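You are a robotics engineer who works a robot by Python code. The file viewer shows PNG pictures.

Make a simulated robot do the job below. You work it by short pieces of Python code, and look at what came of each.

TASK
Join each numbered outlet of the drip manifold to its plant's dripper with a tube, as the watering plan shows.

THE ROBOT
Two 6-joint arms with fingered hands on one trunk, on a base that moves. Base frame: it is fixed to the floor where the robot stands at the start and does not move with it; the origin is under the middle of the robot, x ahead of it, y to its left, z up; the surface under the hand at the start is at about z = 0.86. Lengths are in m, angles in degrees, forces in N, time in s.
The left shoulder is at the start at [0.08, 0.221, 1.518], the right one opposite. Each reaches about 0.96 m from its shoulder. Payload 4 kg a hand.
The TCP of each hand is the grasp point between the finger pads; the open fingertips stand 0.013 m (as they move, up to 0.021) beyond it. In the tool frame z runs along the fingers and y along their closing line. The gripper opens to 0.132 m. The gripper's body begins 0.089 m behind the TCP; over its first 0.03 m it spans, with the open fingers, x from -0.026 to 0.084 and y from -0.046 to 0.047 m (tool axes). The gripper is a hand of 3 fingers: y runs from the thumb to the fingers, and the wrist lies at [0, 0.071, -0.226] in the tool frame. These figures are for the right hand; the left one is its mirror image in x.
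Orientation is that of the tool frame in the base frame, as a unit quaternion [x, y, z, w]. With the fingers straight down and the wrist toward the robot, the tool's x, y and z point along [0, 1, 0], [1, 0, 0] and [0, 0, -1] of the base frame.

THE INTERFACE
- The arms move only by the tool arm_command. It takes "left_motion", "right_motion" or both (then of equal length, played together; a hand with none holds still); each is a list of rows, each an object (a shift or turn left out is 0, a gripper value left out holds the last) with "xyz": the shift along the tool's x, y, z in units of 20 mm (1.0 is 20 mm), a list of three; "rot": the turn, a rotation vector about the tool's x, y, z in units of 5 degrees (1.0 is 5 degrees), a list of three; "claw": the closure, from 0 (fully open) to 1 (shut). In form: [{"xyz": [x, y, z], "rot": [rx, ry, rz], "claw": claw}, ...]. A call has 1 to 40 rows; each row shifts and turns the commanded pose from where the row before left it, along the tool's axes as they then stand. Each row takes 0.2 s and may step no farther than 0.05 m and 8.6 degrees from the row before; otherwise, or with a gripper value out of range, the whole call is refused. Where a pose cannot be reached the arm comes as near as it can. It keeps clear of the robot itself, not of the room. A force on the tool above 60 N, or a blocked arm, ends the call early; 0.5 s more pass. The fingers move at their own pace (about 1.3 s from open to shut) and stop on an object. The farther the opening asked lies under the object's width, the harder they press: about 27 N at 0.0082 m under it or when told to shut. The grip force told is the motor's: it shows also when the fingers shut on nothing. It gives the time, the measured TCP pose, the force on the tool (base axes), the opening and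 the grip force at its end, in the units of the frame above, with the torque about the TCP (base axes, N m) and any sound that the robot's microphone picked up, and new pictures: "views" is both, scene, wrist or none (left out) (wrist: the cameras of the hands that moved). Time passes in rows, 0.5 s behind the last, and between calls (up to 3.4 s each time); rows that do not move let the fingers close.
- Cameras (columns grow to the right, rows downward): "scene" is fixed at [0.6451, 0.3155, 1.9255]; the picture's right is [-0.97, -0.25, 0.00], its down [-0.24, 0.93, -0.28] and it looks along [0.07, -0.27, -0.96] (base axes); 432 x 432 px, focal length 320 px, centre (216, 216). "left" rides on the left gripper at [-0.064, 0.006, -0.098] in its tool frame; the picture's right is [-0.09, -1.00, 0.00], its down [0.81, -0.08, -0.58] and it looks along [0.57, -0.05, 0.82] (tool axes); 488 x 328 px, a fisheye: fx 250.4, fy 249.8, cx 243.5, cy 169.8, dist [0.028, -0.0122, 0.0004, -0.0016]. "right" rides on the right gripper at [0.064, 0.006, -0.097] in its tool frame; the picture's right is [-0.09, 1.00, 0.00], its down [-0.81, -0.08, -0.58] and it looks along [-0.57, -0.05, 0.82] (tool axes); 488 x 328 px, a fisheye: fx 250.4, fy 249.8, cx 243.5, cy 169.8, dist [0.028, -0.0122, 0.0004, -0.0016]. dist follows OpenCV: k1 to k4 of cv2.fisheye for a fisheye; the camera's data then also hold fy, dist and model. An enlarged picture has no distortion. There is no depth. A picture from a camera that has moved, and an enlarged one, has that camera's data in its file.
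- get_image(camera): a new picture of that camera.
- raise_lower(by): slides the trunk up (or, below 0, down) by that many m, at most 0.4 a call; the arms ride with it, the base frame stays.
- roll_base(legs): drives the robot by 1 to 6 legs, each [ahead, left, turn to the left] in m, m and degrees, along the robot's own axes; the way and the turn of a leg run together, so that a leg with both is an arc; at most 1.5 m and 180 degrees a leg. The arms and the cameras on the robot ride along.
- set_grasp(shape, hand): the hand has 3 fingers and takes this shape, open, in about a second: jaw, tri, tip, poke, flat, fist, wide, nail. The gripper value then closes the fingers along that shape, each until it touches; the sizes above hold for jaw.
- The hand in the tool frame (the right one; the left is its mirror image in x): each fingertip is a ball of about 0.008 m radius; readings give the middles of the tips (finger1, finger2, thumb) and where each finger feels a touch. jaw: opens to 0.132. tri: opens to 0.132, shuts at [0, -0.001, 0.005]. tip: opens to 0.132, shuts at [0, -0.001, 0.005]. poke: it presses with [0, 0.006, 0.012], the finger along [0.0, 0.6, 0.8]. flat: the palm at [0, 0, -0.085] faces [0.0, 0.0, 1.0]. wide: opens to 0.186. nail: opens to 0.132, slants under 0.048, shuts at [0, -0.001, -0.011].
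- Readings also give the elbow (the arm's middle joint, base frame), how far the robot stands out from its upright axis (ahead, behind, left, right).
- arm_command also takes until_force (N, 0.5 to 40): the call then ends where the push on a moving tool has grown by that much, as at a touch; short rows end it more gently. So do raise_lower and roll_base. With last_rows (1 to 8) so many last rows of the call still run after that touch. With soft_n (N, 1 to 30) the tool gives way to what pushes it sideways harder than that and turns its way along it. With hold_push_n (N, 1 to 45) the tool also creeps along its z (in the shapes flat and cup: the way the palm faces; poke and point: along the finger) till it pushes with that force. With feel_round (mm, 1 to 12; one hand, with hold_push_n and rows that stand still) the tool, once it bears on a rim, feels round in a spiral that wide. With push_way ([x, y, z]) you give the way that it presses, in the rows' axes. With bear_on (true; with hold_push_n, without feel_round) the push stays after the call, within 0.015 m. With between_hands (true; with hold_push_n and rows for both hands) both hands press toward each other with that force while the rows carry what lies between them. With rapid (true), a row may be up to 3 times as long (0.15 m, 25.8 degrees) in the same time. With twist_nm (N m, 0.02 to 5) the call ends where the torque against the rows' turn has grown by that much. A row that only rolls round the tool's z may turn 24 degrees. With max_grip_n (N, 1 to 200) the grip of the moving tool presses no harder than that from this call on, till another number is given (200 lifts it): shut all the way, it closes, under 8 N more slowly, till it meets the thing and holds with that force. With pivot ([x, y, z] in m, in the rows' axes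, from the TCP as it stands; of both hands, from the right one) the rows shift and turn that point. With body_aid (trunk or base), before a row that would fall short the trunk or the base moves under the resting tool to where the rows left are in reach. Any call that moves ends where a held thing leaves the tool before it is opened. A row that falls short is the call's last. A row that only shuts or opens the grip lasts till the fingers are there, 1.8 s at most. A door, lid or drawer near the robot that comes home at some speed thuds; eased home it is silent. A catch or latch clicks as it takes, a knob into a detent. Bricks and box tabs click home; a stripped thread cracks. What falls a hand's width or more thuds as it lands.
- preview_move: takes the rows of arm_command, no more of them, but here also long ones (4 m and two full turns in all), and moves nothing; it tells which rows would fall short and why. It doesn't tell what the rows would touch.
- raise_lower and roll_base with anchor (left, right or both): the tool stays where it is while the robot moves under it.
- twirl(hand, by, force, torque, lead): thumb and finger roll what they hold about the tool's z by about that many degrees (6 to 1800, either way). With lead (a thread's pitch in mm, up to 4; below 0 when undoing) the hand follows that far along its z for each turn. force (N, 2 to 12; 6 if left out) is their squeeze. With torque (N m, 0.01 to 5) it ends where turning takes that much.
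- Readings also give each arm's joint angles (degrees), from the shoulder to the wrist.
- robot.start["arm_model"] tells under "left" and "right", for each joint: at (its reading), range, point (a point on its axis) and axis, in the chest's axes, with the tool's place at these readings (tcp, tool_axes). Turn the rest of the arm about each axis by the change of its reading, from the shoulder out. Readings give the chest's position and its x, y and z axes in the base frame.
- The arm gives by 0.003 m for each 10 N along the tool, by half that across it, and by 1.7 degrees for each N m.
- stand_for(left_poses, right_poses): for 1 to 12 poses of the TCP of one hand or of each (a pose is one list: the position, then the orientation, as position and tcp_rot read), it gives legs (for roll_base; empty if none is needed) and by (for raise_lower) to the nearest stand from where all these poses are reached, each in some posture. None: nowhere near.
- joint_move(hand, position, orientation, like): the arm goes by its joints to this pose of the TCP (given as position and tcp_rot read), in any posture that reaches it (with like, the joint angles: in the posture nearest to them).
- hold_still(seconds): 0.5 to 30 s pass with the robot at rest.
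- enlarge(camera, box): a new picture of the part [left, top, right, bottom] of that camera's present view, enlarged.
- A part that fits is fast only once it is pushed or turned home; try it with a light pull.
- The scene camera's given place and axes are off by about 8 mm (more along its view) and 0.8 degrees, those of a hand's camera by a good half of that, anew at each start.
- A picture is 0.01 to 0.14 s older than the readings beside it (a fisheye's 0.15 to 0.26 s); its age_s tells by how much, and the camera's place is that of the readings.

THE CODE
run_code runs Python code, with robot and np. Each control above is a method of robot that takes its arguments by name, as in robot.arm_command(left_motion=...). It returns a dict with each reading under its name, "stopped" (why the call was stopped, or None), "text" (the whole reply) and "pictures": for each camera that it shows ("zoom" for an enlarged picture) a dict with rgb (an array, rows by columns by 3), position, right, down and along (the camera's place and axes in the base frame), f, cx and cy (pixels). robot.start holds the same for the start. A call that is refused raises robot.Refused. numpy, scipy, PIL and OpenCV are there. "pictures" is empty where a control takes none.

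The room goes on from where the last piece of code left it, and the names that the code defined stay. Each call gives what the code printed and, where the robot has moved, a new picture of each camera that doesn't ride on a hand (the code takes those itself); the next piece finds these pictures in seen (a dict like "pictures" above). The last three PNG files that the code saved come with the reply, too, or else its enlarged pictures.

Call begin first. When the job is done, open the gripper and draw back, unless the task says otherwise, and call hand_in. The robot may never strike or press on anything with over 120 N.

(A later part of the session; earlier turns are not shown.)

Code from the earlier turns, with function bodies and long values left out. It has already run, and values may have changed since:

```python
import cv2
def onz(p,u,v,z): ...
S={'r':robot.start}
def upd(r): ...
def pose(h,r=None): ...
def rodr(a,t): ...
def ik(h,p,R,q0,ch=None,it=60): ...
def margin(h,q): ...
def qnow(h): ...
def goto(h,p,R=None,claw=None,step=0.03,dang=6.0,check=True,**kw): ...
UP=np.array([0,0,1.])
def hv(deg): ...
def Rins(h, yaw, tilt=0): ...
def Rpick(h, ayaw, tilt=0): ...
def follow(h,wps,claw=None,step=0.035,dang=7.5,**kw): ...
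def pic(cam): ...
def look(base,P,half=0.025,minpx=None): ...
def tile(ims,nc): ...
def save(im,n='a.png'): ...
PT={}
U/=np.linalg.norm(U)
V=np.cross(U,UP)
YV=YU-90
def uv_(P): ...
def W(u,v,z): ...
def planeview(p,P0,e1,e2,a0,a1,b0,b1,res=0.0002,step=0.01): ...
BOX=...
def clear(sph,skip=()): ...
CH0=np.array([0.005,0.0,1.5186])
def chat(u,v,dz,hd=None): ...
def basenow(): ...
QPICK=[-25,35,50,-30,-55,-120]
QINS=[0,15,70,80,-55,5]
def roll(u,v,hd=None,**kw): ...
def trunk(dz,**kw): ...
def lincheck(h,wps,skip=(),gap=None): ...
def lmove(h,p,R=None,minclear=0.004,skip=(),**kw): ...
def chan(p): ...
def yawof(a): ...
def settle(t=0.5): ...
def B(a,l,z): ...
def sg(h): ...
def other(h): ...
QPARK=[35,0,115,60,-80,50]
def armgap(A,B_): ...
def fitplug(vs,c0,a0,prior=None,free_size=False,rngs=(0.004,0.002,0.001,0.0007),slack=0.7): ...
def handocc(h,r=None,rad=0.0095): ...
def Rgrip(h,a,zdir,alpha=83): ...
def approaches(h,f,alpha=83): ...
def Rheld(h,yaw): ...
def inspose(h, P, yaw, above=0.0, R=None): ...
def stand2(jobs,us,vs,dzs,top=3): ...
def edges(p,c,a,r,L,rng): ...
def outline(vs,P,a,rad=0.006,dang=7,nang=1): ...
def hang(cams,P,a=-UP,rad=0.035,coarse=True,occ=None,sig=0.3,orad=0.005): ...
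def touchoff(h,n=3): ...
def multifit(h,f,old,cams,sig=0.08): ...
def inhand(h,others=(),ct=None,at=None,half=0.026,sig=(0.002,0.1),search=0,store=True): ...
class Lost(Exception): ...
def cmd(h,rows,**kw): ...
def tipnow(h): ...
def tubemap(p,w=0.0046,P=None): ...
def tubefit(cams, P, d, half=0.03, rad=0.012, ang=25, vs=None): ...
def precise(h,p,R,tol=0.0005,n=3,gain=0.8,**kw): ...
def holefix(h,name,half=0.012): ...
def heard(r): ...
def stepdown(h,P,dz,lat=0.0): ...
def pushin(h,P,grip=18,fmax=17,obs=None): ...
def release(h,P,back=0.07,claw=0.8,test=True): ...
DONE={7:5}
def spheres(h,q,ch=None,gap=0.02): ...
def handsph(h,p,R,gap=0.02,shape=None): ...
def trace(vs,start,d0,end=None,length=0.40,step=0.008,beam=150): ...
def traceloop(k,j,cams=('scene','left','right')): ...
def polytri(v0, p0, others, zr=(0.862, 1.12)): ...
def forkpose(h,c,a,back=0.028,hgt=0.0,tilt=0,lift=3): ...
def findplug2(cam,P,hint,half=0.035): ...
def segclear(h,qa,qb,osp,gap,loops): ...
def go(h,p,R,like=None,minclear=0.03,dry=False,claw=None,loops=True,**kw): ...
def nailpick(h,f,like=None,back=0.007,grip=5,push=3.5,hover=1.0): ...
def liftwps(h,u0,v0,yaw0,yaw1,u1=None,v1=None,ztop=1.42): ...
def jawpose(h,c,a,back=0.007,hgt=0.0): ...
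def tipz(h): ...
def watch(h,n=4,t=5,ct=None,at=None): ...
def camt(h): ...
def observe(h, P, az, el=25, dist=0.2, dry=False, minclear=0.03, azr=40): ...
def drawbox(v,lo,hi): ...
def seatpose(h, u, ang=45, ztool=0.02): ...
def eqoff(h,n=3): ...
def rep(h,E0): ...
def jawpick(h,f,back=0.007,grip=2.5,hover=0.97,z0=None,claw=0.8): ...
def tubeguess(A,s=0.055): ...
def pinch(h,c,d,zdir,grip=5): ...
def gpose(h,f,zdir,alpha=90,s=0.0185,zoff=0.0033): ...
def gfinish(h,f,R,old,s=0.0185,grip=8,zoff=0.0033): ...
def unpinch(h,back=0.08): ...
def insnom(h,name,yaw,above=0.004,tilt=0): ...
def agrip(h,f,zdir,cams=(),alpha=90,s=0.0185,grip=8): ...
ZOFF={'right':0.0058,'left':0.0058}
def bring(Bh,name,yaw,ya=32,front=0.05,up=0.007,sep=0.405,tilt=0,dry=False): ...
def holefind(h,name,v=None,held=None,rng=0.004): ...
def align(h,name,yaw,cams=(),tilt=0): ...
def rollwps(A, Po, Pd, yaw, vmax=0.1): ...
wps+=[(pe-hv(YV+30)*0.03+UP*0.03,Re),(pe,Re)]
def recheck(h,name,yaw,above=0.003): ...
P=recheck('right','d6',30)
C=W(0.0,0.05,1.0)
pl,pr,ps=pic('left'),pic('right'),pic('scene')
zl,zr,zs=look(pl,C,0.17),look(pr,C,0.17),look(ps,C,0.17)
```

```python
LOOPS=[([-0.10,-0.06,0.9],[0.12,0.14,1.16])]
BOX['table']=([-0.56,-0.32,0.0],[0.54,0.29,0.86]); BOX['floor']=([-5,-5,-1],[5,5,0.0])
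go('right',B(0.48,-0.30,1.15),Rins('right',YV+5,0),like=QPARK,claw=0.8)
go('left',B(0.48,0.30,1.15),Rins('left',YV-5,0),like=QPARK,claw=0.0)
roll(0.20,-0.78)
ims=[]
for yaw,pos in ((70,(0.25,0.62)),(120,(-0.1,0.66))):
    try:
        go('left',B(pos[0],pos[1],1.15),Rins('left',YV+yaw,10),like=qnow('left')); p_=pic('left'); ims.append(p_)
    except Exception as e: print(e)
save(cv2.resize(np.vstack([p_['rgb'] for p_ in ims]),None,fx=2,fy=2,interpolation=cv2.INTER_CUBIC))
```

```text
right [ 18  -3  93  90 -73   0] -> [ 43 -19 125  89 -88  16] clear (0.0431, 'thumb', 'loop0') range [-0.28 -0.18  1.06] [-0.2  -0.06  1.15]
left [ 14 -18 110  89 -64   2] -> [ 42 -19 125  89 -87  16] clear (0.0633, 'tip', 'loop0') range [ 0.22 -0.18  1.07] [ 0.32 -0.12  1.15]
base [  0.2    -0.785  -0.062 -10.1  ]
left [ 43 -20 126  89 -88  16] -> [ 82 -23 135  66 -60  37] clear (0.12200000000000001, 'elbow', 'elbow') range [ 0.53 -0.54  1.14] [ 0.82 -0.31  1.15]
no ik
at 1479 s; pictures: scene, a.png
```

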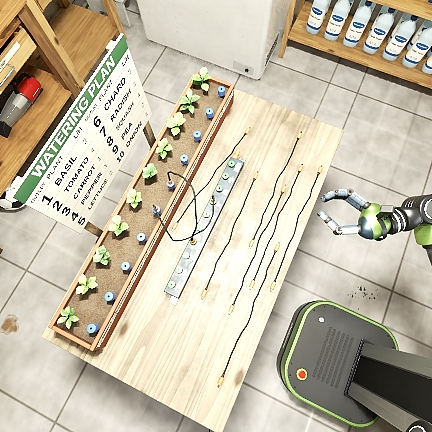

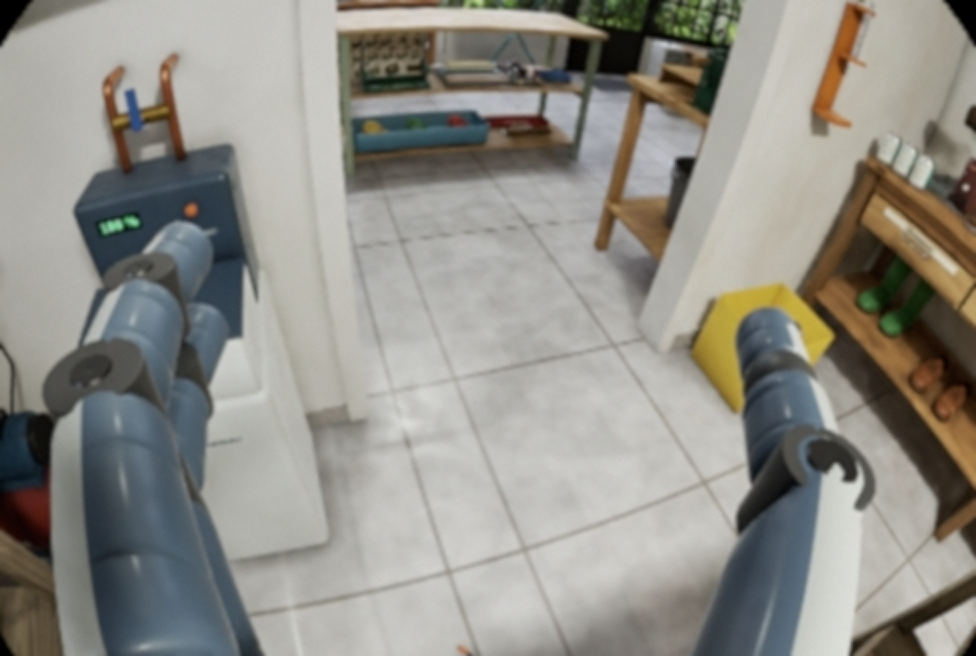

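```python
pl=ims[0]
for n,(x,y) in dict(soft1=(328,543),soft2=(225,560),door=(368,420),plug=(463,651)).items(): print(n,uv_(onz(pl,x/2,y/2,0.0)))
ok_=False
for yaw in (125,115,105,95):
    for pos in ((0.0,0.78),(0.1,0.78),(0.1,0.72),(0.2,0.72)):
        q,e=ik('left',B(*pos,1.12),Rins('left',YV+yaw,10),qnow('left'))
        if e<1e-3 and margin('left',q)>4 and not ok_: ok_=(yaw,pos); print(yaw,pos,np.round(q))
go('left',B(*ok_[1],1.12),Rins('left',YV+ok_[0],10),like=qnow('left')); pl=pic('left')
save(cv2.resize(pl['rgb'],None,fx=2.5,fy=2.5,interpolation=cv2.INTER_CUBIC))
```

```text
soft1 [ 1.2733 -0.6937  0.    ]
soft2 [ 1.2787 -0.9744  0.    ]
door [ 1.6325 -0.5125  0.    ]
plug [ 0.9176 -0.4469  0.    ]
125 (0.0, 0.78) [ 92.  -5. 115.  15. -28.  82.]
left [ 84 -24 135  67 -61  36] -> [ 92  -5 115  15 -28  82] clear (0.12000000000000001, 'elbow', 'elbow') range [ 0.84 -0.79  1.1 ] [ 0.98 -0.55  1.14]
at 1482 s; pictures: scene, a.png
```

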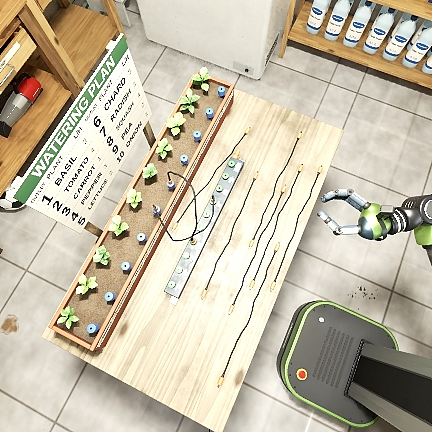

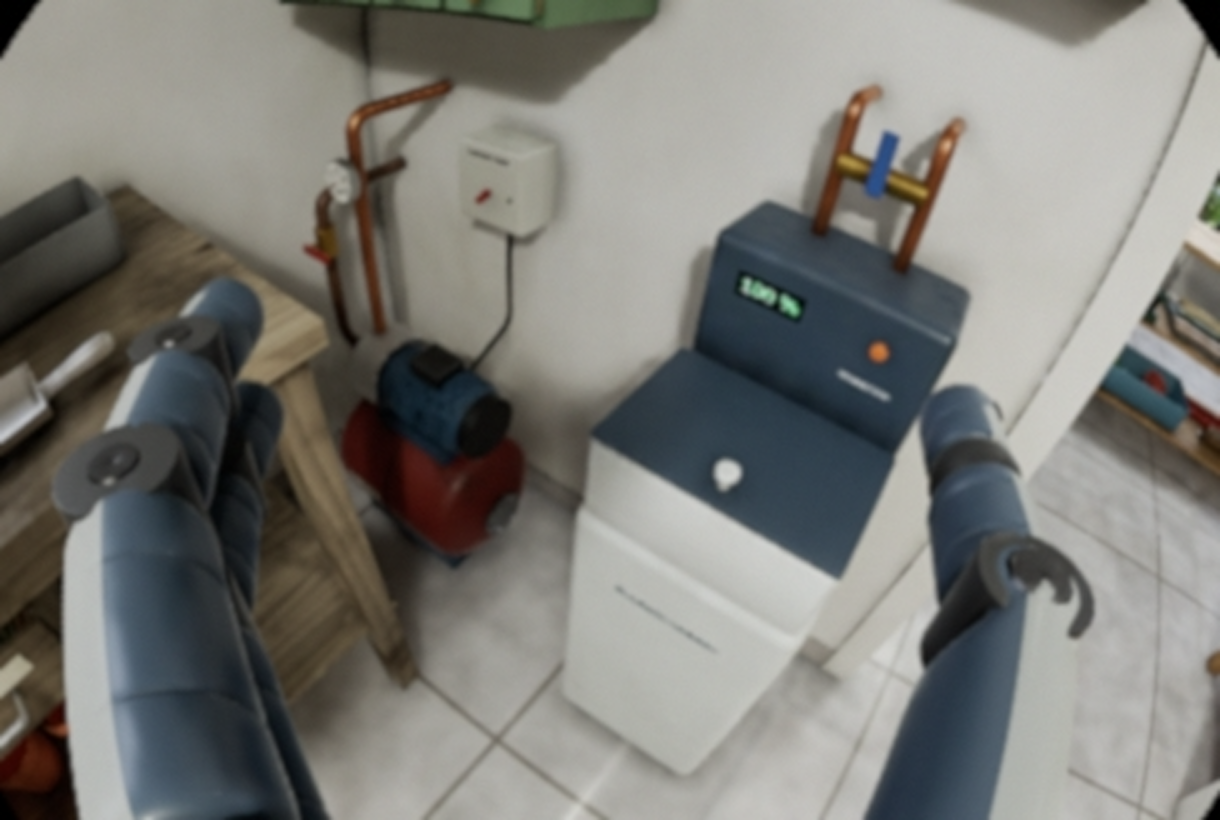

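```python
for n,(x,y) in dict(leg=(405,686),soft1=(683,775),soft2=(563,692),pump=(455,565)).items(): print(n,uv_(onz(pl,x/2.5,y/2.5,0.0)))
for z in (0.8,0.85,0.9): print(z,uv_(onz(pl,327/2.5,320/2.5,z)),uv_(onz(pl,0/2.5,545/2.5,z)))
go('left',B(0.48,0.30,1.15),Rins('left',YV-5,0),like=QPARK)
print(S['r']['stands out'],S['r']['trunk travel left (down, up)'],CH0)
```

```text
leg [ 1.088  -1.2335  0.    ]
soft1 [ 1.2815 -0.7018  0.    ]
soft2 [ 1.2833 -0.9871  0.    ]
pump [ 1.3647 -1.3556  0.    ]
0.8 [ 1.1828 -1.2763  0.8   ] [ 0.7628 -1.2786  0.8   ]
0.85 [ 1.1485 -1.2094  0.85  ] [ 0.7814 -1.2113  0.85  ]
0.9 [ 1.1143 -1.1424  0.9   ] [ 0.7999 -1.144   0.9   ]
left [ 92  -5 115  16 -28  81] -> [ 43 -19 126  89 -88  16] clear (0.157, 'elbow', 'elbow') range [ 0.5  -0.75  1.06] [ 0.98 -0.3   1.15]
follow err left [0.0055 0.5902]
[0.499, 0.29, 0.452, 0.455] [-0.71, 0.13] [0.005  0.     1.5186]
at 1491 s; pictures: scene
```

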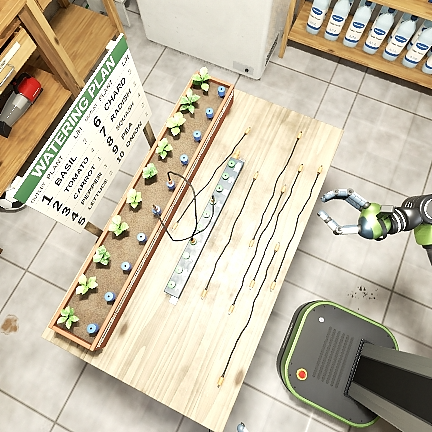

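```python
BOX['bench']=([-1.0,-2.0,0],[1.17,-1.20,1.05]); BOX['softener']=([1.27,-1.0,0],[1.7,-0.68,1.2])
done_=False
for tilt in (45,35,25):
  for yaw in (30,45,15):
    for pos in ((0.40,0.55),(0.45,0.5),(0.5,0.55)):
        p=B(*pos,0.98); R=Rins('left',YV+yaw,tilt); q,e=ik('left',p,R,qnow('left'))
        if e<1e-3 and margin('left',q)>5 and clear(spheres('left',q,gap=0.132))[0]>0.05 and not done_: done_=(p,R,q); print(tilt,yaw,pos,np.round(q))
go('left',done_[0],done_[1],like=done_[2]); pl=pic('left'); z=look(pl,W(0.75,-0.39,0),0.28); z2=look(pl,W(0.92,-0.455,0),0.08)
save(tile([z['rgb'],z2['rgb']],2)); save(planeview(z,W(1.05,-0.15,0.0065),-U,-V,0,0.65,0,0.5,res=0.001,step=0.05),'b.png')
```

```text
45 30 (0.4, 0.55) [ 65.  -5. 111.  57. -94.  49.]
left [ 44 -20 127  90 -88  17] -> [ 65  -5 111  57 -94  49] clear (0.153, 'elbow', 'elbow') range [ 0.52 -0.39  0.98] [ 0.75 -0.3   1.13]
at 1494 s; pictures: scene, a.png, b.png
```

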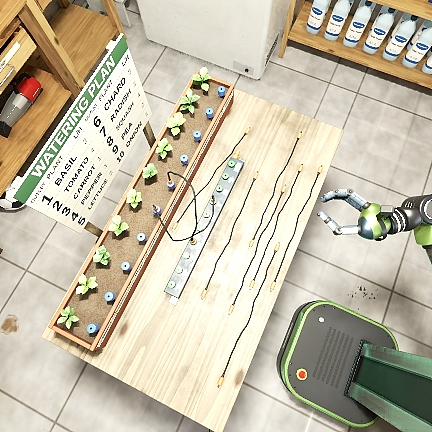

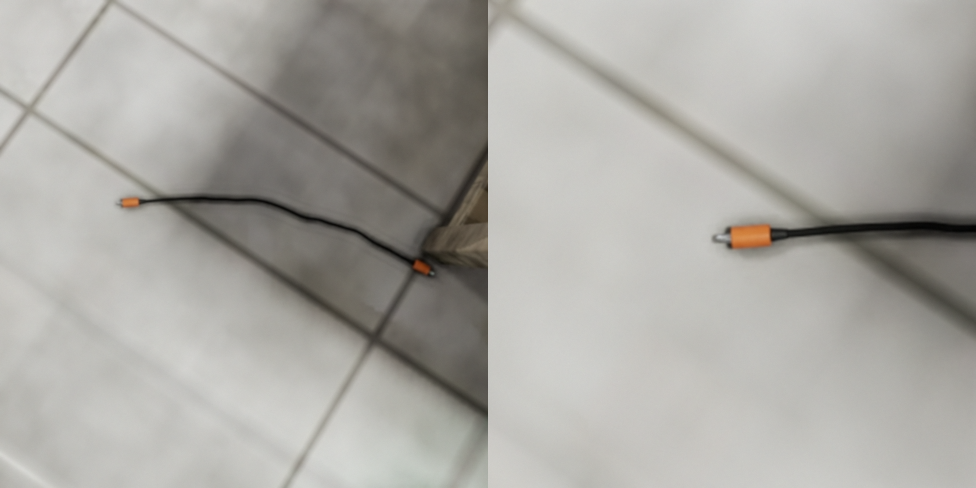

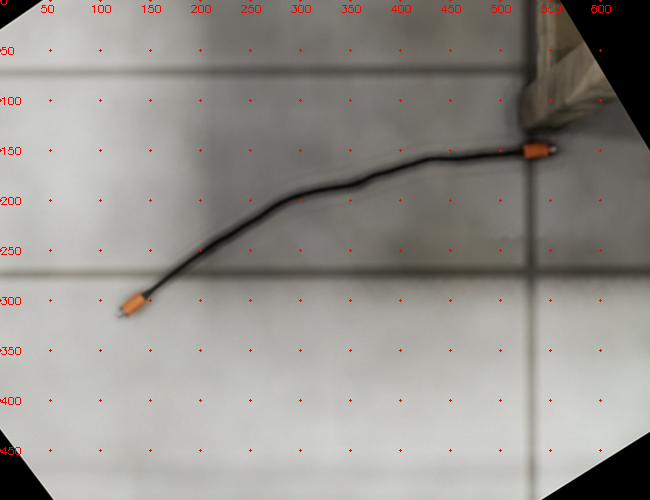

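```python
PF=W(0.917,-0.453,0.0065); AF=hv(YV+130)
TF=np.array([[0.514,-0.30],[0.62,-0.31],[0.70,-0.335],[0.76,-0.347],[0.85,-0.40],[0.917,-0.453]]); TFd=np.vstack([np.linspace(TF[i],TF[i+1],8) for i in range(5)])
def basegap(u,v,hd):
    # distance of the base's outline (rounded rectangle) from table, bench, softener and the tube
    th=np.linspace(0,2*np.pi,48,endpoint=False); ox=np.sign(np.cos(th))*0.20+0.10*np.cos(th); oy=np.sign(np.sin(th))*0.17+0.10*np.sin(th)
    pts=np.array([uv_(W(u,v,0)+x*hv(hd)+y*hv(hd+90))[:2] for x,y in zip(ox,oy)]); pts=np.vstack([pts,(pts+np.roll(pts,1,0))/2]); out=[]
    for n in ('table','bench','softener'):
        lo,hi=BOX[n]; out.append(np.linalg.norm(np.maximum(np.maximum(np.array(lo[:2])-pts,pts-np.array(hi[:2])),0),axis=1).min())
    loc=np.array([[(W(*t,0)-W(u,v,0))@hv(hd),(W(*t,0)-W(u,v,0))@hv(hd+90)] for t in TFd]); out.append((np.linalg.norm(np.maximum(np.abs(loc)-[0.2,0.17],0),axis=1)-0.1).min())
    return np.round(out,3)
pp,Rp=jawpose('right',PF,AF); pp[2]=0.015; res=[]
for hd in (20,35,50,65,80):
  for u in np.arange(0.45,0.9,0.05):
    for v in (-0.74,-0.78,-0.82):
        bg=basegap(u,v,YV+hd)
        if bg.min()<0.04: continue
        for dz in (-0.76,-0.70):
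            ch=chat(u,v,dz,YV+hd); q,e=ik('right',pp,Rp,QPICK,ch,it=25)
            if e>1e-3: continue
            q2,e2=ik('right',pp+UP*0.12,Rp,q,ch,it=25)
            if e2>1e-3: continue
            cl=min(clear(spheres('right',q_,ch),('floor',)) for q_ in (q,q2)); d=PF-W(u,v,0)
            res.append((round(min(margin('right',q),margin('right',q2),abs(q[4]),q[2]-10,cl[0]*400,bg.min()*400),1),hd,round(u,2),v,dz,np.round(q).astype(int).tolist(),cl,bg.tolist(),round(d@hv(YV+hd),2),round(d@hv(YV+hd+90),2)))
res.sort(key=lambda x:-x[0])
for r_ in res[:14]: print(r_)
```

```text
(41.2, 80, np.float64(0.45), -0.78, -0.76, [-3, 5, 66, -38, -46, -116], (0.1353, 'elbow', 'table'), [0.174, 0.118, 0.494, 0.156], np.float64(0.52), np.float64(-0.24))
(41.2, 80, np.float64(0.5), -0.74, -0.76, [-9, -4, 76, -39, -50, -111], (0.1031, 'elbow', 'table'), [0.153, 0.158, 0.444, 0.105], np.float64(0.46), np.float64(-0.21))
(41.2, 80, np.float64(0.5), -0.74, -0.7, [-9, 2, 58, -47, -41, -100], (0.103, 'elbow', 'table'), [0.153, 0.158, 0.444, 0.105], np.float64(0.46), np.float64(-0.21))
(40.9, 80, np.float64(0.45), -0.74, -0.76, [-9, 4, 67, -40, -50, -110], (0.1023, 'elbow', 'table'), [0.139, 0.158, 0.494, 0.118], np.float64(0.51), np.float64(-0.2))
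(40.1, 80, np.float64(0.5), -0.78, -0.76, [-2, -3, 75, -36, -46, -118], (0.1412, 'elbow', 'table'), [0.193, 0.118, 0.444, 0.145], np.float64(0.47), np.float64(-0.25))
(39.1, 80, np.float64(0.55), -0.78, -0.76, [-1, -11, 83, -36, -45, -120], (0.149, 'elbow', 'table'), [0.193, 0.118, 0.394, 0.121], np.float64(0.42), np.float64(-0.26))
(np.float64(37.0), 80, np.float64(0.5), -0.78, -0.7, [-2, 2, 57, -46, -37, -106], (0.1419, 'elbow', 'table'), [0.193, 0.118, 0.444, 0.145], np.float64(0.47), np.float64(-0.25))
(np.float64(36.7), 80, np.float64(0.55), -0.78, -0.7, [-1, -6, 66, -44, -37, -109], (0.1485, 'elbow', 'table'), [0.193, 0.118, 0.394, 0.121], np.float64(0.42), np.float64(-0.26))
(np.float64(35.9), 80, np.float64(0.45), -0.74, -0.7, [-9, 11, 46, -50, -40, -96], (0.1021, 'elbow', 'table'), [0.139, 0.158, 0.494, 0.118], np.float64(0.51), np.float64(-0.2))
(np.float64(35.1), 80, np.float64(0.45), -0.78, -0.7, [-3, 12, 45, -49, -36, -102], (0.1374, 'elbow', 'table'), [0.174, 0.118, 0.494, 0.156], np.float64(0.52), np.float64(-0.24))
(np.float64(35.0), 80, np.float64(0.6), -0.78, -0.7, [2, -13, 73, -44, -35, -110], (0.1584, 'elbow', 'table'), [0.194, 0.118, 0.344, 0.091], np.float64(0.37), np.float64(-0.27))
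(np.float64(34.4), 65, np.float64(0.5), -0.74, -0.76, [-24, 6, 64, -40, -50, -110], (0.1, 'elbow', 'table'), [0.095, 0.121, 0.417, 0.086], np.float64(0.5), np.float64(-0.08))
(np.float64(34.4), 80, np.float64(0.55), -0.74, -0.76, [-9, -11, 83, -39, -50, -111], (0.1042, 'elbow', 'table'), [0.153, 0.158, 0.394, 0.086], np.float64(0.41), np.float64(-0.22))
(np.float64(34.4), 80, np.float64(0.55), -0.74, -0.7, [-9, -6, 67, -46, -42, -101], (0.1041, 'elbow', 'table'), [0.153, 0.158, 0.394, 0.086], np.float64(0.41), np.float64(-0.22))
at 1494 s; pictures: none, as the robot has not moved
```

```python
go('left',B(0.55,0.17,1.17),Rins('left',YV-5,10),like=QINS,claw=0.6)
go('right',B(0.55,-0.17,1.17),Rins('right',YV+5,10),like=QINS,claw=0.8)
print(S['r']['stands out'])
roll(0.52,-0.76)
r=upd(robot.roll_base(legs=[[0,0,70]])); print(r['stopped'],basenow())
u,v,dz,hd=basenow(); print(basegap(u,v,hd))
for dz_ in (-0.2,-0.4,-0.6,-0.74):
    print(dz_,[clear(spheres(h,qnow(h),chat(u,v,dz_,hd),gap=0.06)) for h in ('left','right')])
```

```text
left [ 66  -5 111  57 -95  49] -> [  9 -15 132  64 -63  43] clear (0.163, 'tip', 'table') range [ 0.37 -0.36  0.99] [ 0.73 -0.23  1.17]
right [ 44 -19 126  90 -89  16] -> [  8 -15 132  64 -62  43] clear (0.1544, 'tip', 'loop0') range [-0.09 -0.29  1.15] [ 0.03 -0.23  1.17]
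[0.573, 0.29, 0.327, 0.324]
base [  0.516  -0.754  -0.061 -10.5  ]
None (np.float64(0.5172978931361742), np.float64(-0.7582038304692407), -0.062100000000000044, 59.1)
[0.138 0.112 0.406 0.101]
-0.2 [(0.148, 'tip', 'softener'), (0.1679, 'elbow', 'table')]
-0.4 [(0.148, 'tip', 'softener'), (0.1215, 'fore', 'table')]
-0.6 [(0.148, 'tip', 'softener'), (0.1215, 'fore', 'table')]
-0.74 [(0.148, 'tip', 'softener'), (0.1215, 'fore', 'table')]
at 1506 s; pictures: scene
```

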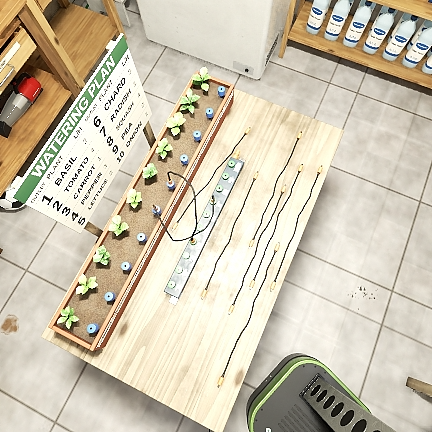

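```python
ps=pic('scene')
for z in (0.1,0.2,0.25,0.3,0.35,0.4): print(z,np.round(uv_(onz(ps,302,373,z))-uv_(onz(ps,292,327,z)),3),np.round(uv_(onz(ps,302,373,z))-uv_(onz(ps,275,353,z)),3))
print('want',0.178,-0.122,'|',0.039,-0.155)
print(S['r']['left_elbow'],S['r']['right_elbow'])
```

```text
0.1 [ 0.187 -0.128  0.   ] [ 0.029 -0.161  0.   ]
0.2 [ 0.176 -0.121  0.   ] [ 0.028 -0.152  0.   ]
0.25 [ 0.171 -0.117  0.   ] [ 0.027 -0.148  0.   ]
0.3 [ 0.166 -0.114  0.   ] [ 0.026 -0.143  0.   ]
0.35 [ 0.161 -0.11   0.   ] [ 0.025 -0.139  0.   ]
0.4 [ 0.156 -0.106  0.   ] [ 0.024 -0.134  0.   ]
want 0.178 -0.122 | 0.039 -0.155
[-0.0472, 0.8212, 1.0825] [0.3138, 0.6058, 1.0853]
at 1506 s; pictures: none, as the robot has not moved
```

```python
trunk(-0.40); trunk(-0.74); print(basenow(),S['r']['right_elbow'])
HD=basenow()[3]
go('left',B(0.52,0.25,0.48),Rins('left',HD-5,10),like=QINS,claw=0.0)
go('right',pp+UP*0.16,Rp,like=QPICK,claw=0.8); settle()
pr=pic('right'); z=look(pr,PF,0.09); save(tile([z['rgb'],cv2.resize(pic('left')['rgb'],(726,488))[:,238:]],2))
```

```text
(np.float64(0.5171994652771972), np.float64(-0.7581861681767172), -0.7421, 59.0) [0.3144, 0.6045, 0.4048]
left [  9 -16 133  64 -63  43] -> [ 27 -16 131  75 -78  35] clear (0.1295, 'tip', 'softener') range [ 1.09 -0.81  0.48] [ 1.09 -0.74  0.49]
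right [  8 -16 133  64 -63  42] -> [ -17   -4  100  -30  -69 -129] clear (0.1171, 'elbow', 'table') range [ 0.91 -0.51  0.18] [ 1.02 -0.4   0.49]
at 1527 s; pictures: scene, a.png
```

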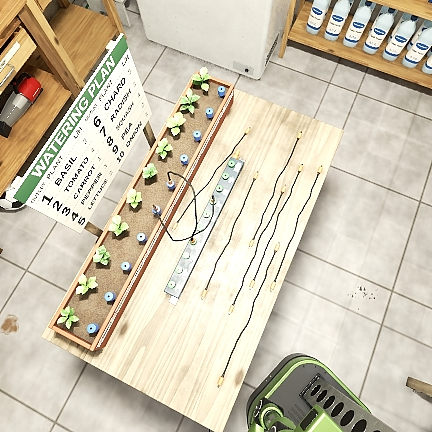

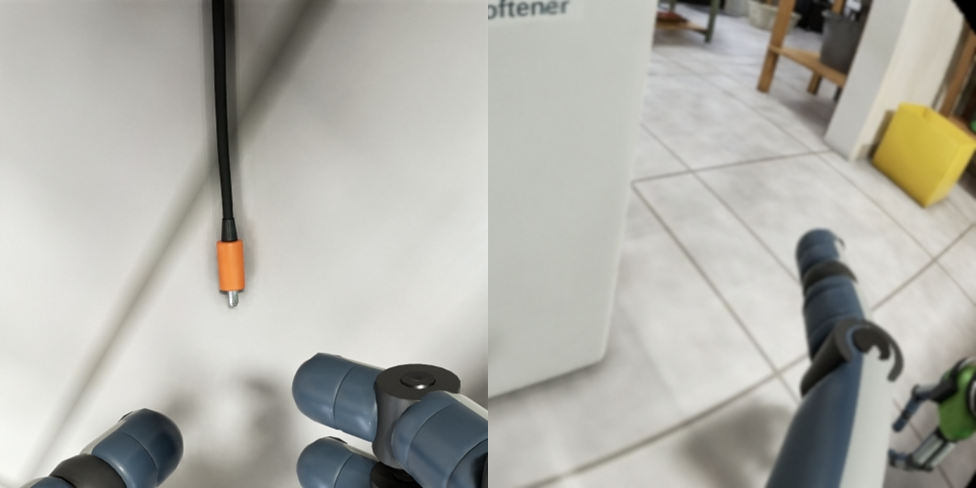

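```python
c0=onz(z,230.5,266,0.0065); flat0=lambda c,a: [(c[2]-0.0065)/0.001,a[2]/0.01]
f=fitplug([look(pic('right'),c0,0.03)],c0,AF,prior=flat0); print(uv_(f['c']),yawof(f['a'])-YV,f['rms'])
ay=yawof(f['a']); Pm=B(0.56,-0.06,0.36); print(uv_(Pm),ay-HD)
def L(t,z): p=f['c']+(Pm-f['c'])*t; p[2]=z; return p
wps=[(L(0.02,0.07),Rpick('right',ay,12)),(L(0.15,0.15),Rpick('right',ay,30)),(L(0.45,0.25),Rpick('right',HD+55,55)),(L(0.8,0.36),Rpick('right',HD+50,75)),(L(1.0,0.42),Rpick('right',HD+45,86)),(L(1.0,0.47),Rpick('right',HD+45,88))]
q=qnow('right')
for p,R in wps: q,e=ik('right',p,R,q); print(uv_(p),np.round(q),round(e,4))
print(ik('left',wps[-1][0]-UP*0.055,Rins('left',HD-38,0),QINS))
g=jawpick('right',f,z0=0.0)
```

```text
[ 0.9186 -0.4467  0.0059] 127.73756550063467 [(78, 35, 0.07)]
[ 1.0193 -0.503   0.36  ] 58.56444932249168
[ 0.9206 -0.4479  0.07  ] [ -12.   -5.   82.  -28.  -44. -117.] 0.0
[ 0.9337 -0.4552  0.15  ] [  -5.  -11.   98.   -7.  -39. -129.] 0.0
[ 0.9639 -0.4721  0.25  ] [  -0.  -16.  107.   16.  -29. -132.] 0.0
[ 0.9991 -0.4917  0.36  ] [  -5.  -16.  114.   12.  -20. -112.] 0.0
[ 1.0193 -0.503   0.42  ] [-11. -15. 117. -22. -16. -71.] 0.0
[ 1.0193 -0.503   0.47  ] [-11. -14. 123. -16. -21. -76.] 0.0
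(array([-13.7661,  -3.2251, 101.8222,  85.8487, -64.6411,   9.6849]), 0.0)
goto err right [0.0046 0.2649]
plug [ 0.9207 -0.4462  0.0066] 127.6 [(77, 31, 0.06)]
tips [8.6 9.3 9.6] [0.07, -0.37, 1.51]
offset 2.6250000000000004 [2.2 2.1 3.1]
right c [-5.9  0.4  8.9] a [-0.994 -0.052 -0.095] alpha 95.5 tip [-26.9  -0.7   6.9] [(32, 21, 0.05)] []
at 1542 s; pictures: scene, a.png
```

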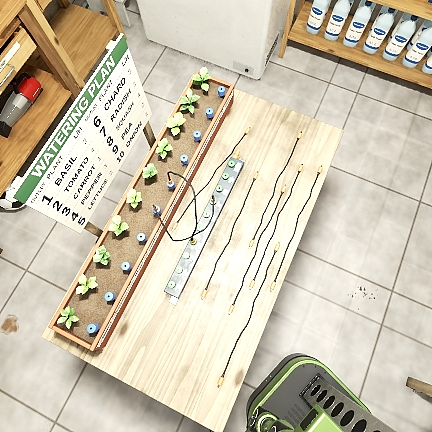

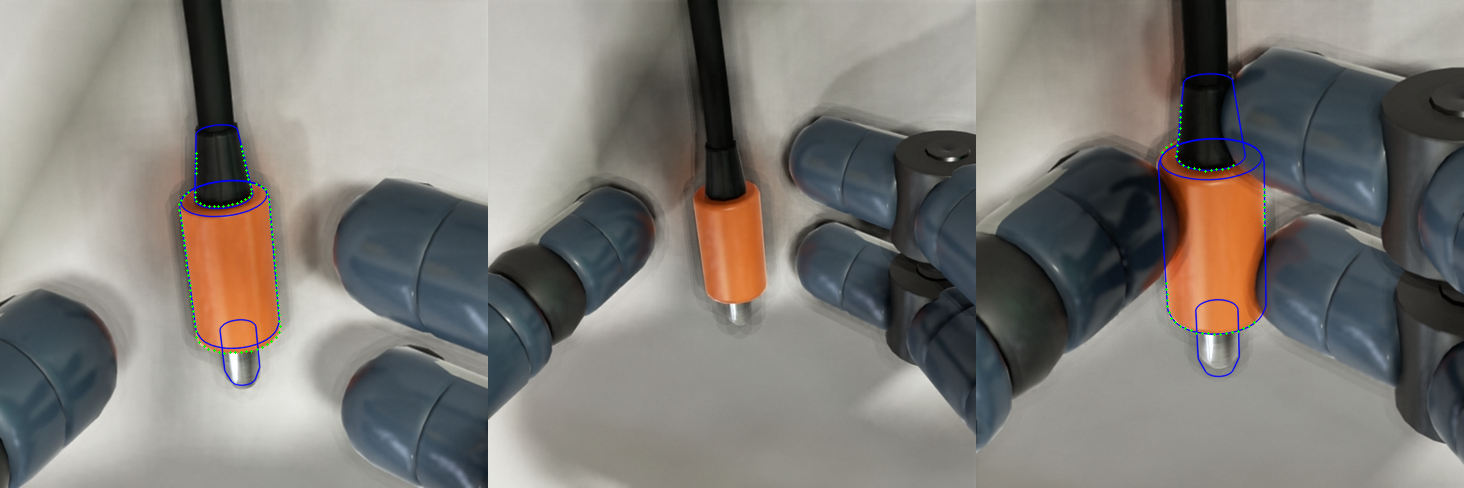

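```python
Pm=B(0.58,0.0,0.36)
wps=[(L(0.02,0.07),Rpick('right',ay,12)),(L(0.12,0.15),Rpick('right',ay-5,30)),(L(0.4,0.26),Rpick('right',HD+48,52)),(L(0.75,0.37),Rpick('right',HD+44,70)),(L(1.0,0.46),Rpick('right',HD+42,84)),(L(1.0,0.50),Rpick('right',HD+42,88))]
q=qnow('right')
for p,R in wps: q,e=ik('right',p,R,q); print(uv_(p),np.round(q),round(e,4))
print(lincheck('right',wps))
for i,w in enumerate(wps):
    follow('right',[w],step=0.012,dang=3)
    if i in(2,5):
        o,d=eqoff('right'); print(i,o,d); assert o<3.4
settle(1.5)
def prepinch(A,yawB,s=0.058):
    Bh=other(A); P,d=tubeguess(A,s); Rb=Rgrip(Bh,d,hv(yawB),90)
    go(Bh,P-Rb[:,2]*0.075,Rb,like=QINS,claw=0.6); settle(0.7)
    t=tubefit([Bh,A],P,d,rad=0.012); save(tile(t['ims']+[cv2.resize(pic(Bh)['rgb'],(726,488))[:,119:607]],3)); print(eqoff(A)); return t
t=prepinch('right',HD-42)
```

```text
[ 0.9214 -0.4488  0.07  ] [ -13.   -4.   82.  -29.  -44. -117.] 0.0
[ 0.9354 -0.4594  0.15  ] [  -8.  -12.   99.  -16.  -40. -117.] 0.0
[ 0.9749 -0.4888  0.26  ] [ -10.  -16.  111.  -14.  -34. -101.] 0.0
[ 1.0241 -0.5257  0.37  ] [-17. -13. 117. -28. -33. -75.] 0.0
[ 1.0593 -0.552   0.46  ] [-23.  -9. 119. -42. -33. -54.] 0.0
[ 1.0593 -0.552   0.5   ] [-23.  -8. 122. -41. -33. -54.] 0.0
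((0.0279, 'tip', 'floor'), 25, array([-23.,  -8., 122., -41., -33., -54.]))
2 2.508333333333333 [2.5667 2.6    2.4333]
5 2.5583333333333336 [2.3667 1.4667 3.2   ]
left [ 28 -17 132  76 -78  34] -> [  6  -7 110  91 -88  14] clear (0.023, 'tip', 'fing') range [ 1.03 -0.77  0.44] [ 1.09 -0.62  0.47]
tube [ 1.0651 -0.5579  0.4411] [-0.02 -0.01 -1.  ] 0.9
(np.float64(2.4250000000000003), array([2.8667, 1.2333, 2.8   ]))
at 1564 s; pictures: scene, a.png
```

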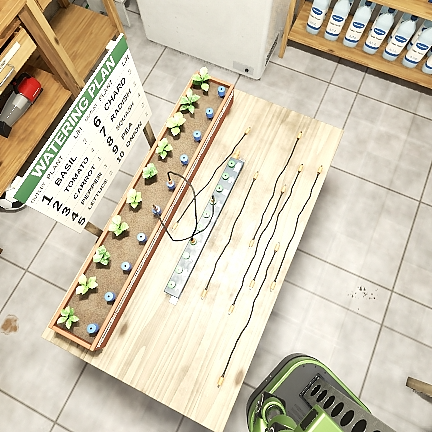

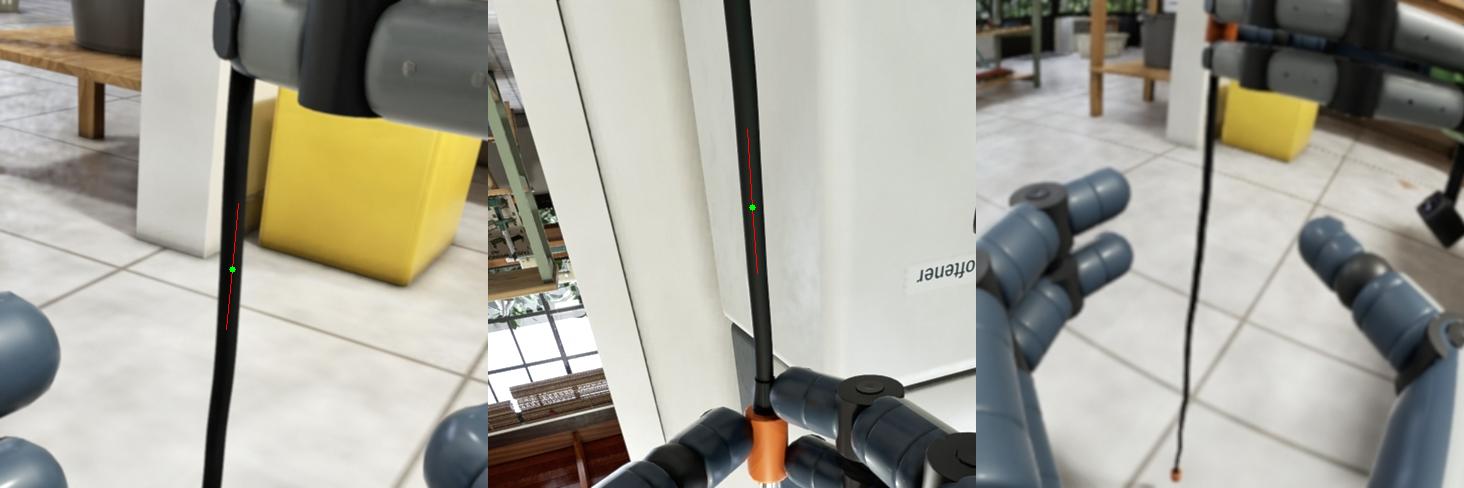

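```python
def reseat(A,t,yawB,preroll=6):
    Bh=other(A); Rb=pinch(Bh,t['c'],t['a'],hv(yawB))
    t=tubefit([Bh,A],t['c'],t['a'],rad=0.004,ang=10); p,R=pose(Bh); e=R.T@(t['c']-p); print(' tube in pinch',np.round(e*1000,1)); ims=t['ims']
    if abs(e[2]-0.004)>0.0012 or abs(e[1])>0.003: precise(Bh,p+R@np.array([0,e[1],e[2]-0.004]),Rb,tol=0.0007)
    cmd(Bh,[{'claw':c} for c in (0.7,0.8,0.86,0.9)],max_grip_n=4); cmd(Bh,[{'claw':1.0},{}],max_grip_n=4); settle()
    tp=np.array(S['r'][Bh+'_fingertips']); sp=(tp[0,1]+tp[1,1])/2-tp[2,1]; print(' pinch spread',round(sp*1000,1),S['r'][Bh+'_finger_force'],eqoff(A))
    ims+=[look(pic(c),t['c']+UP*0.02,0.04)['rgb'] for c in (Bh,A)]; save(tile(ims,4),'b.png')
    if sp<0.0135: raise Exception('pinch may be empty')
    cmd(A,[{'claw':0.85},{'claw':0.78},{'claw':0.70},{}],max_grip_n=200); settle(0.5)
    pb,Rb=pose(Bh); 
    if preroll: ax=np.cross(-Rb[:,1],UP); ax/=np.linalg.norm(ax); goto(Bh,pb,rodr(ax,np.radians(preroll))@Rb,dang=2)
    settle(1.0); p,R=pose(A); a0=-sg(A)*R[:,0]*np.cos(0.35)-Rb[:,1]*np.sin(0.35)
    f=hang([A,Bh],p+R@np.array([-sg(A)*0.005,0,0.007])-Rb[:,1]*0.012,a=a0,rad=0.015,occ=handocc(A)); print(' plug in tool',np.round(R.T@(f['c']-p)*1000,1),np.round(R.T@f['a'],2))
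    if f['rms'][0][0]<55: save(tile(f['ims'],2)); raise Exception('poor fit')
    f=multifit(A,f,[],[A]); old=f['vs']; pa,Ra=gpose(A,f,R[:,2],zoff=ZOFF[A]); q,e=ik(A,pa,Ra,qnow(A)); gp=armgap(spheres(A,q,gap=0.04),spheres(Bh,qnow(Bh),gap=0.002)); print(' ',np.round(q),gp,lincheck(A,[(pa,Ra)]))
    if gp[0]<0.004: raise Exception('hands too close')
    return gfinish(A,f,Ra,old,zoff=ZOFF[A])
g=reseat('right',t,HD-42)
```

```text
hands (0.026, 'thumb', 'fing')
tube [ 1.0636 -0.5596  0.4411] [-0.02  0.06 -1.  ] 0.88
 tube in pinch [0.1 0.8 1.8]
 pinch spread 16.6 3.4 (np.float64(2.7666666666666666), array([3.4333, 2.1   , 2.7667]))
hang [ 1.0516 -0.5507  0.502 ] axis [-0.358  0.155  0.921] [(77, 36, 0.07), (10, 0, 0.07)] [1.  0.8] 79 292
 plug in tool [-1.9  1.  -7.6] [-0.91 -0.02 -0.42]
  fit [ 1.0523 -0.5509  0.5027] [-0.395  0.169  0.903] [78] []
  [ -24.   -9.  104. -119.  -28.   41.] (-0.001, 'fing', 'thumb') ((0.1165, 'elbow', 'table'), 27, array([ -24.,   -9.,  104., -119.,  -28.,   41.]))
Traceback (most recent call last):
  File "code183", line 18, in <module>
    g=reseat('right',t,HD-42)
  File "code183", line 16, in reseat
    if gp[0]<0.004: raise Exception('hands too close')
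                    ^^^^^^^^^^^^^^^^^^^^^^^^^^^^^^^^^^
Exception: hands too close
at 1586 s; pictures: scene, b.png
```

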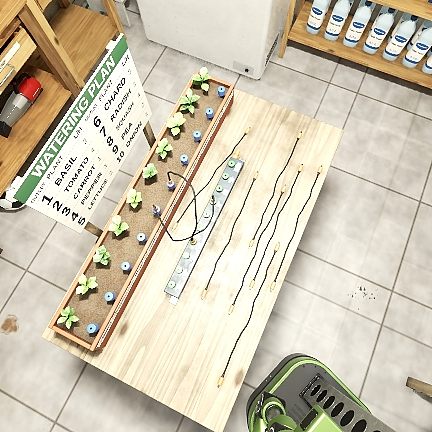

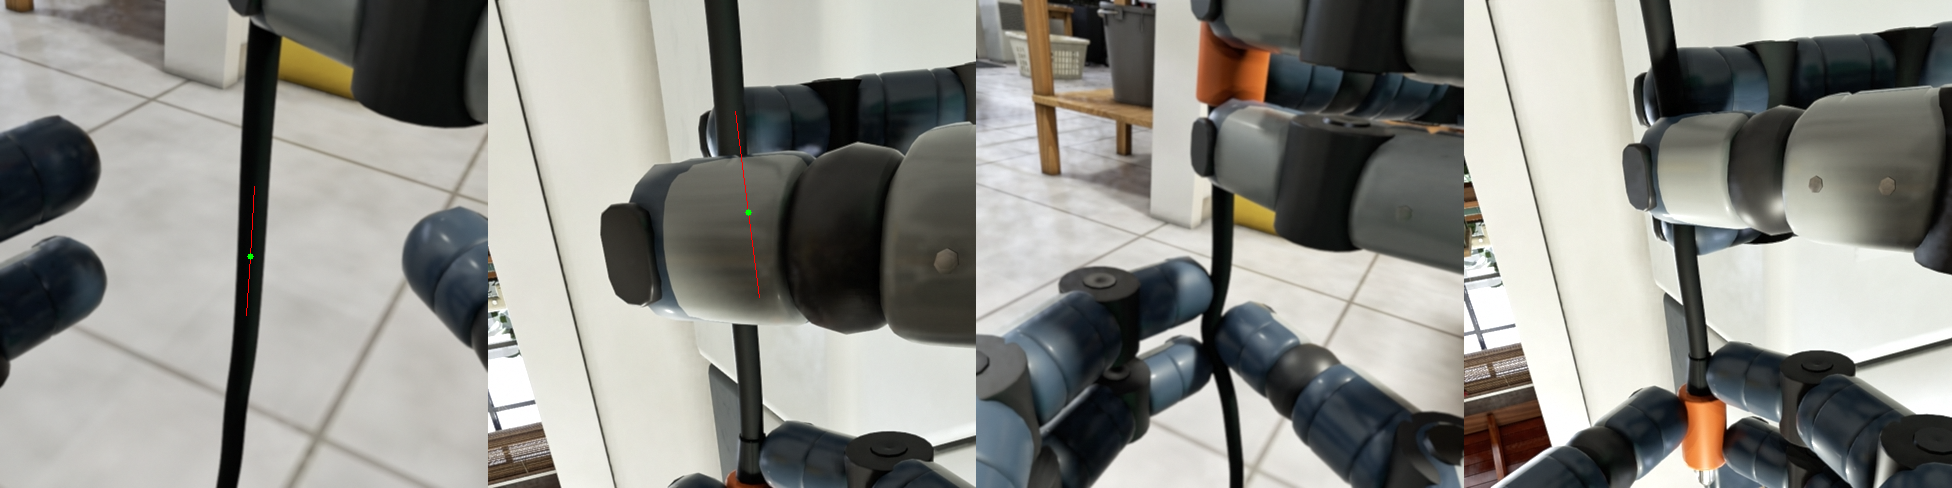

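```python
def scanA(A,f,gap=0.04,alphas=(90,)):
    Bh=other(A); z0=pose(A)[1][:,2]; osp=spheres(Bh,qnow(Bh),gap=0.002); out=[]
    for al in alphas:
      for th in range(-50,51,10):
        pa,Ra=gpose(A,f,rodr(f['a'],np.radians(th))@z0,al,zoff=ZOFF[A]); q,e=ik(A,pa,Ra,qnow(A))
        if e>1e-3: continue
        gp=armgap(spheres(A,q,gap=gap),osp); out.append((al,th,gp,np.round(q).astype(int).tolist(),margin(A,q),pa,Ra))
    return out
p,R=pose('right'); f=hang(['right','left'],p+R@np.array([-0.0019,0.001,-0.0076]),a=R@np.array([-0.91,-0.02,-0.42]),rad=0.01,occ=handocc('right'))
for o in scanA('right',f): print(o[:5])
```

```text
hang [ 1.0515 -0.5506  0.5019] axis [-0.348  0.152  0.925] [(78, 36, 0.07), (10, 0, 0.06)] [0.9 0.7] 74 297
(90, -50, (-0.019, 'palm', 'palm'), [-49, 9, 96, -91, -97, 7], 17.950903699468682)
(90, -40, (-0.004, 'palm', 'palm'), [-47, 3, 101, -92, -85, 9], 29.953548487774896)
(90, -30, (0.001, 'fing', 'thumb'), [-43, -2, 104, -93, -72, 11], 42.66063096638618)
(90, -20, (-0.001, 'fing', 'thumb'), [-38, -6, 107, -95, -57, 14], 40.4301587683629)
(90, -10, (0.001, 'fing', 'thumb'), [-31, -9, 107, -100, -41, 20], 39.51722973839203)
(90, 0, (0.001, 'fing', 'thumb'), [-24, -10, 107, -112, -25, 32], 39.94190585025396)
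(90, 10, (-0.004, 'fing', 'thumb'), [-17, -8, 105, -150, -14, 71], 13.652316140501057)
(90, 20, (-0.001, 'fing', 'thumb'), [-10, -6, 102, -34, 17, -45], 44.7317714829159)
(90, 30, (0.006, 'fing', 'thumb'), [-5, -1, 98, -56, 29, -22], 48.9417043143699)
at 1586 s; pictures: 2513_zoom.png, 2514_zoom.png, 2515_zoom.png
```

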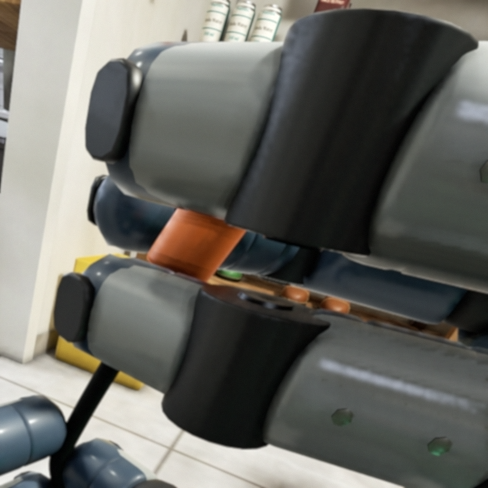

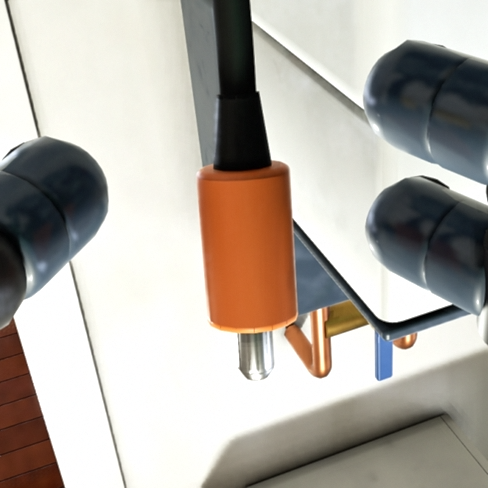

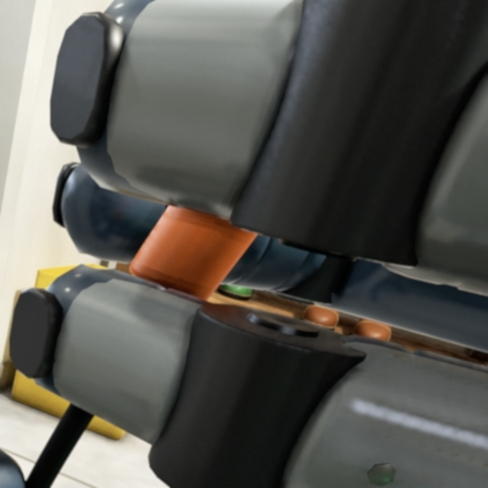

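```python
for gap in (0.04,0.025,0.008):
    print(gap,[(o[0],o[1],o[2][0]) for o in scanA('right',f,gap,(90,95,98)) if -30<=o[1]<=0])
```

```text
0.04 [(90, -30, 0.001), (90, -20, -0.001), (90, -10, 0.001), (90, 0, 0.001), (95, -30, 0.006), (95, -20, 0.005), (95, -10, 0.006), (95, 0, 0.003), (98, -30, 0.009), (98, -20, 0.009), (98, -10, 0.009), (98, 0, 0.005)]
0.025 [(90, -30, 0.0), (90, -20, 0.0), (90, -10, 0.0), (90, 0, -0.001), (95, -30, 0.006), (95, -20, 0.006), (95, -10, 0.006), (95, 0, 0.002), (98, -30, 0.009), (98, -20, 0.009), (98, -10, 0.009), (98, 0, 0.004)]
0.008 [(90, -30, -0.0), (90, -20, 0.001), (90, -10, -0.0), (90, 0, -0.002), (95, -30, 0.005), (95, -20, 0.007), (95, -10, 0.005), (95, 0, 0.001), (98, -30, 0.009), (98, -20, 0.01), (98, -10, 0.008), (98, 0, 0.003)]
at 1586 s; pictures: none, as the robot has not moved
```

```python
f=multifit('right',f,[],['right'],sig=0.02); old=f['vs']
pa,Ra=gpose('right',f,rodr(f['a'],np.radians(-15))@pose('right')[1][:,2],96,zoff=ZOFF['right'])
q,e=ik('right',pa,Ra,qnow('right')); print(armgap(spheres('right',q,gap=0.04),spheres('left',qnow('left'),gap=0.002)),lincheck('right',[(pa,Ra)]))
g=gfinish('right',f,Ra,old,zoff=ZOFF['right'])
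```

```text
fit [ 1.0521 -0.5509  0.5024] [-0.364  0.157  0.918] [77] []
(0.008, 'fing', 'thumb') ((0.1138, 'elbow', 'table'), 26, array([-35.,  -8., 111., -89., -48.,   6.]))
  fit [ 1.0507 -0.5496  0.5039] [-0.364  0.151  0.919] [76, 77] [ 0.5 -2.3]
  left to go (tool mm) [-2.2 -0.8 -0.4]
  fit [ 1.0504 -0.5492  0.5041] [-0.374  0.156  0.914] [75, 77] [ 0.8 -2.6]
  left to go (tool mm) [-0.1 -0.4  0.4]
  touch z-offsets [-2.1 -1.6  0.2] mean -0.8
right uvz [ 1.0473 -0.5501  0.4955] gap 0.0061 grip 8.0 F [0.37, 0.26, -0.15] touch [[0.0117, 0.0054, 0.0047], [-0.0114, 0.0051, 0.0038], [-0.0003, -0.0052, 0.0035]] tips [[0.0117, 0.0103, 0.0046], [-0.0115, 0.0117, 0.0057], [-0.0001, -0.0126, 0.0041]]
right c [-7.8  0.9  4.4] a [-0.988 -0.047 -0.145] alpha 98.3 tip [-28.6  -0.1   1.3] [(34, 22, 0.05)] []
at 1598 s; pictures: scene, a.png
```

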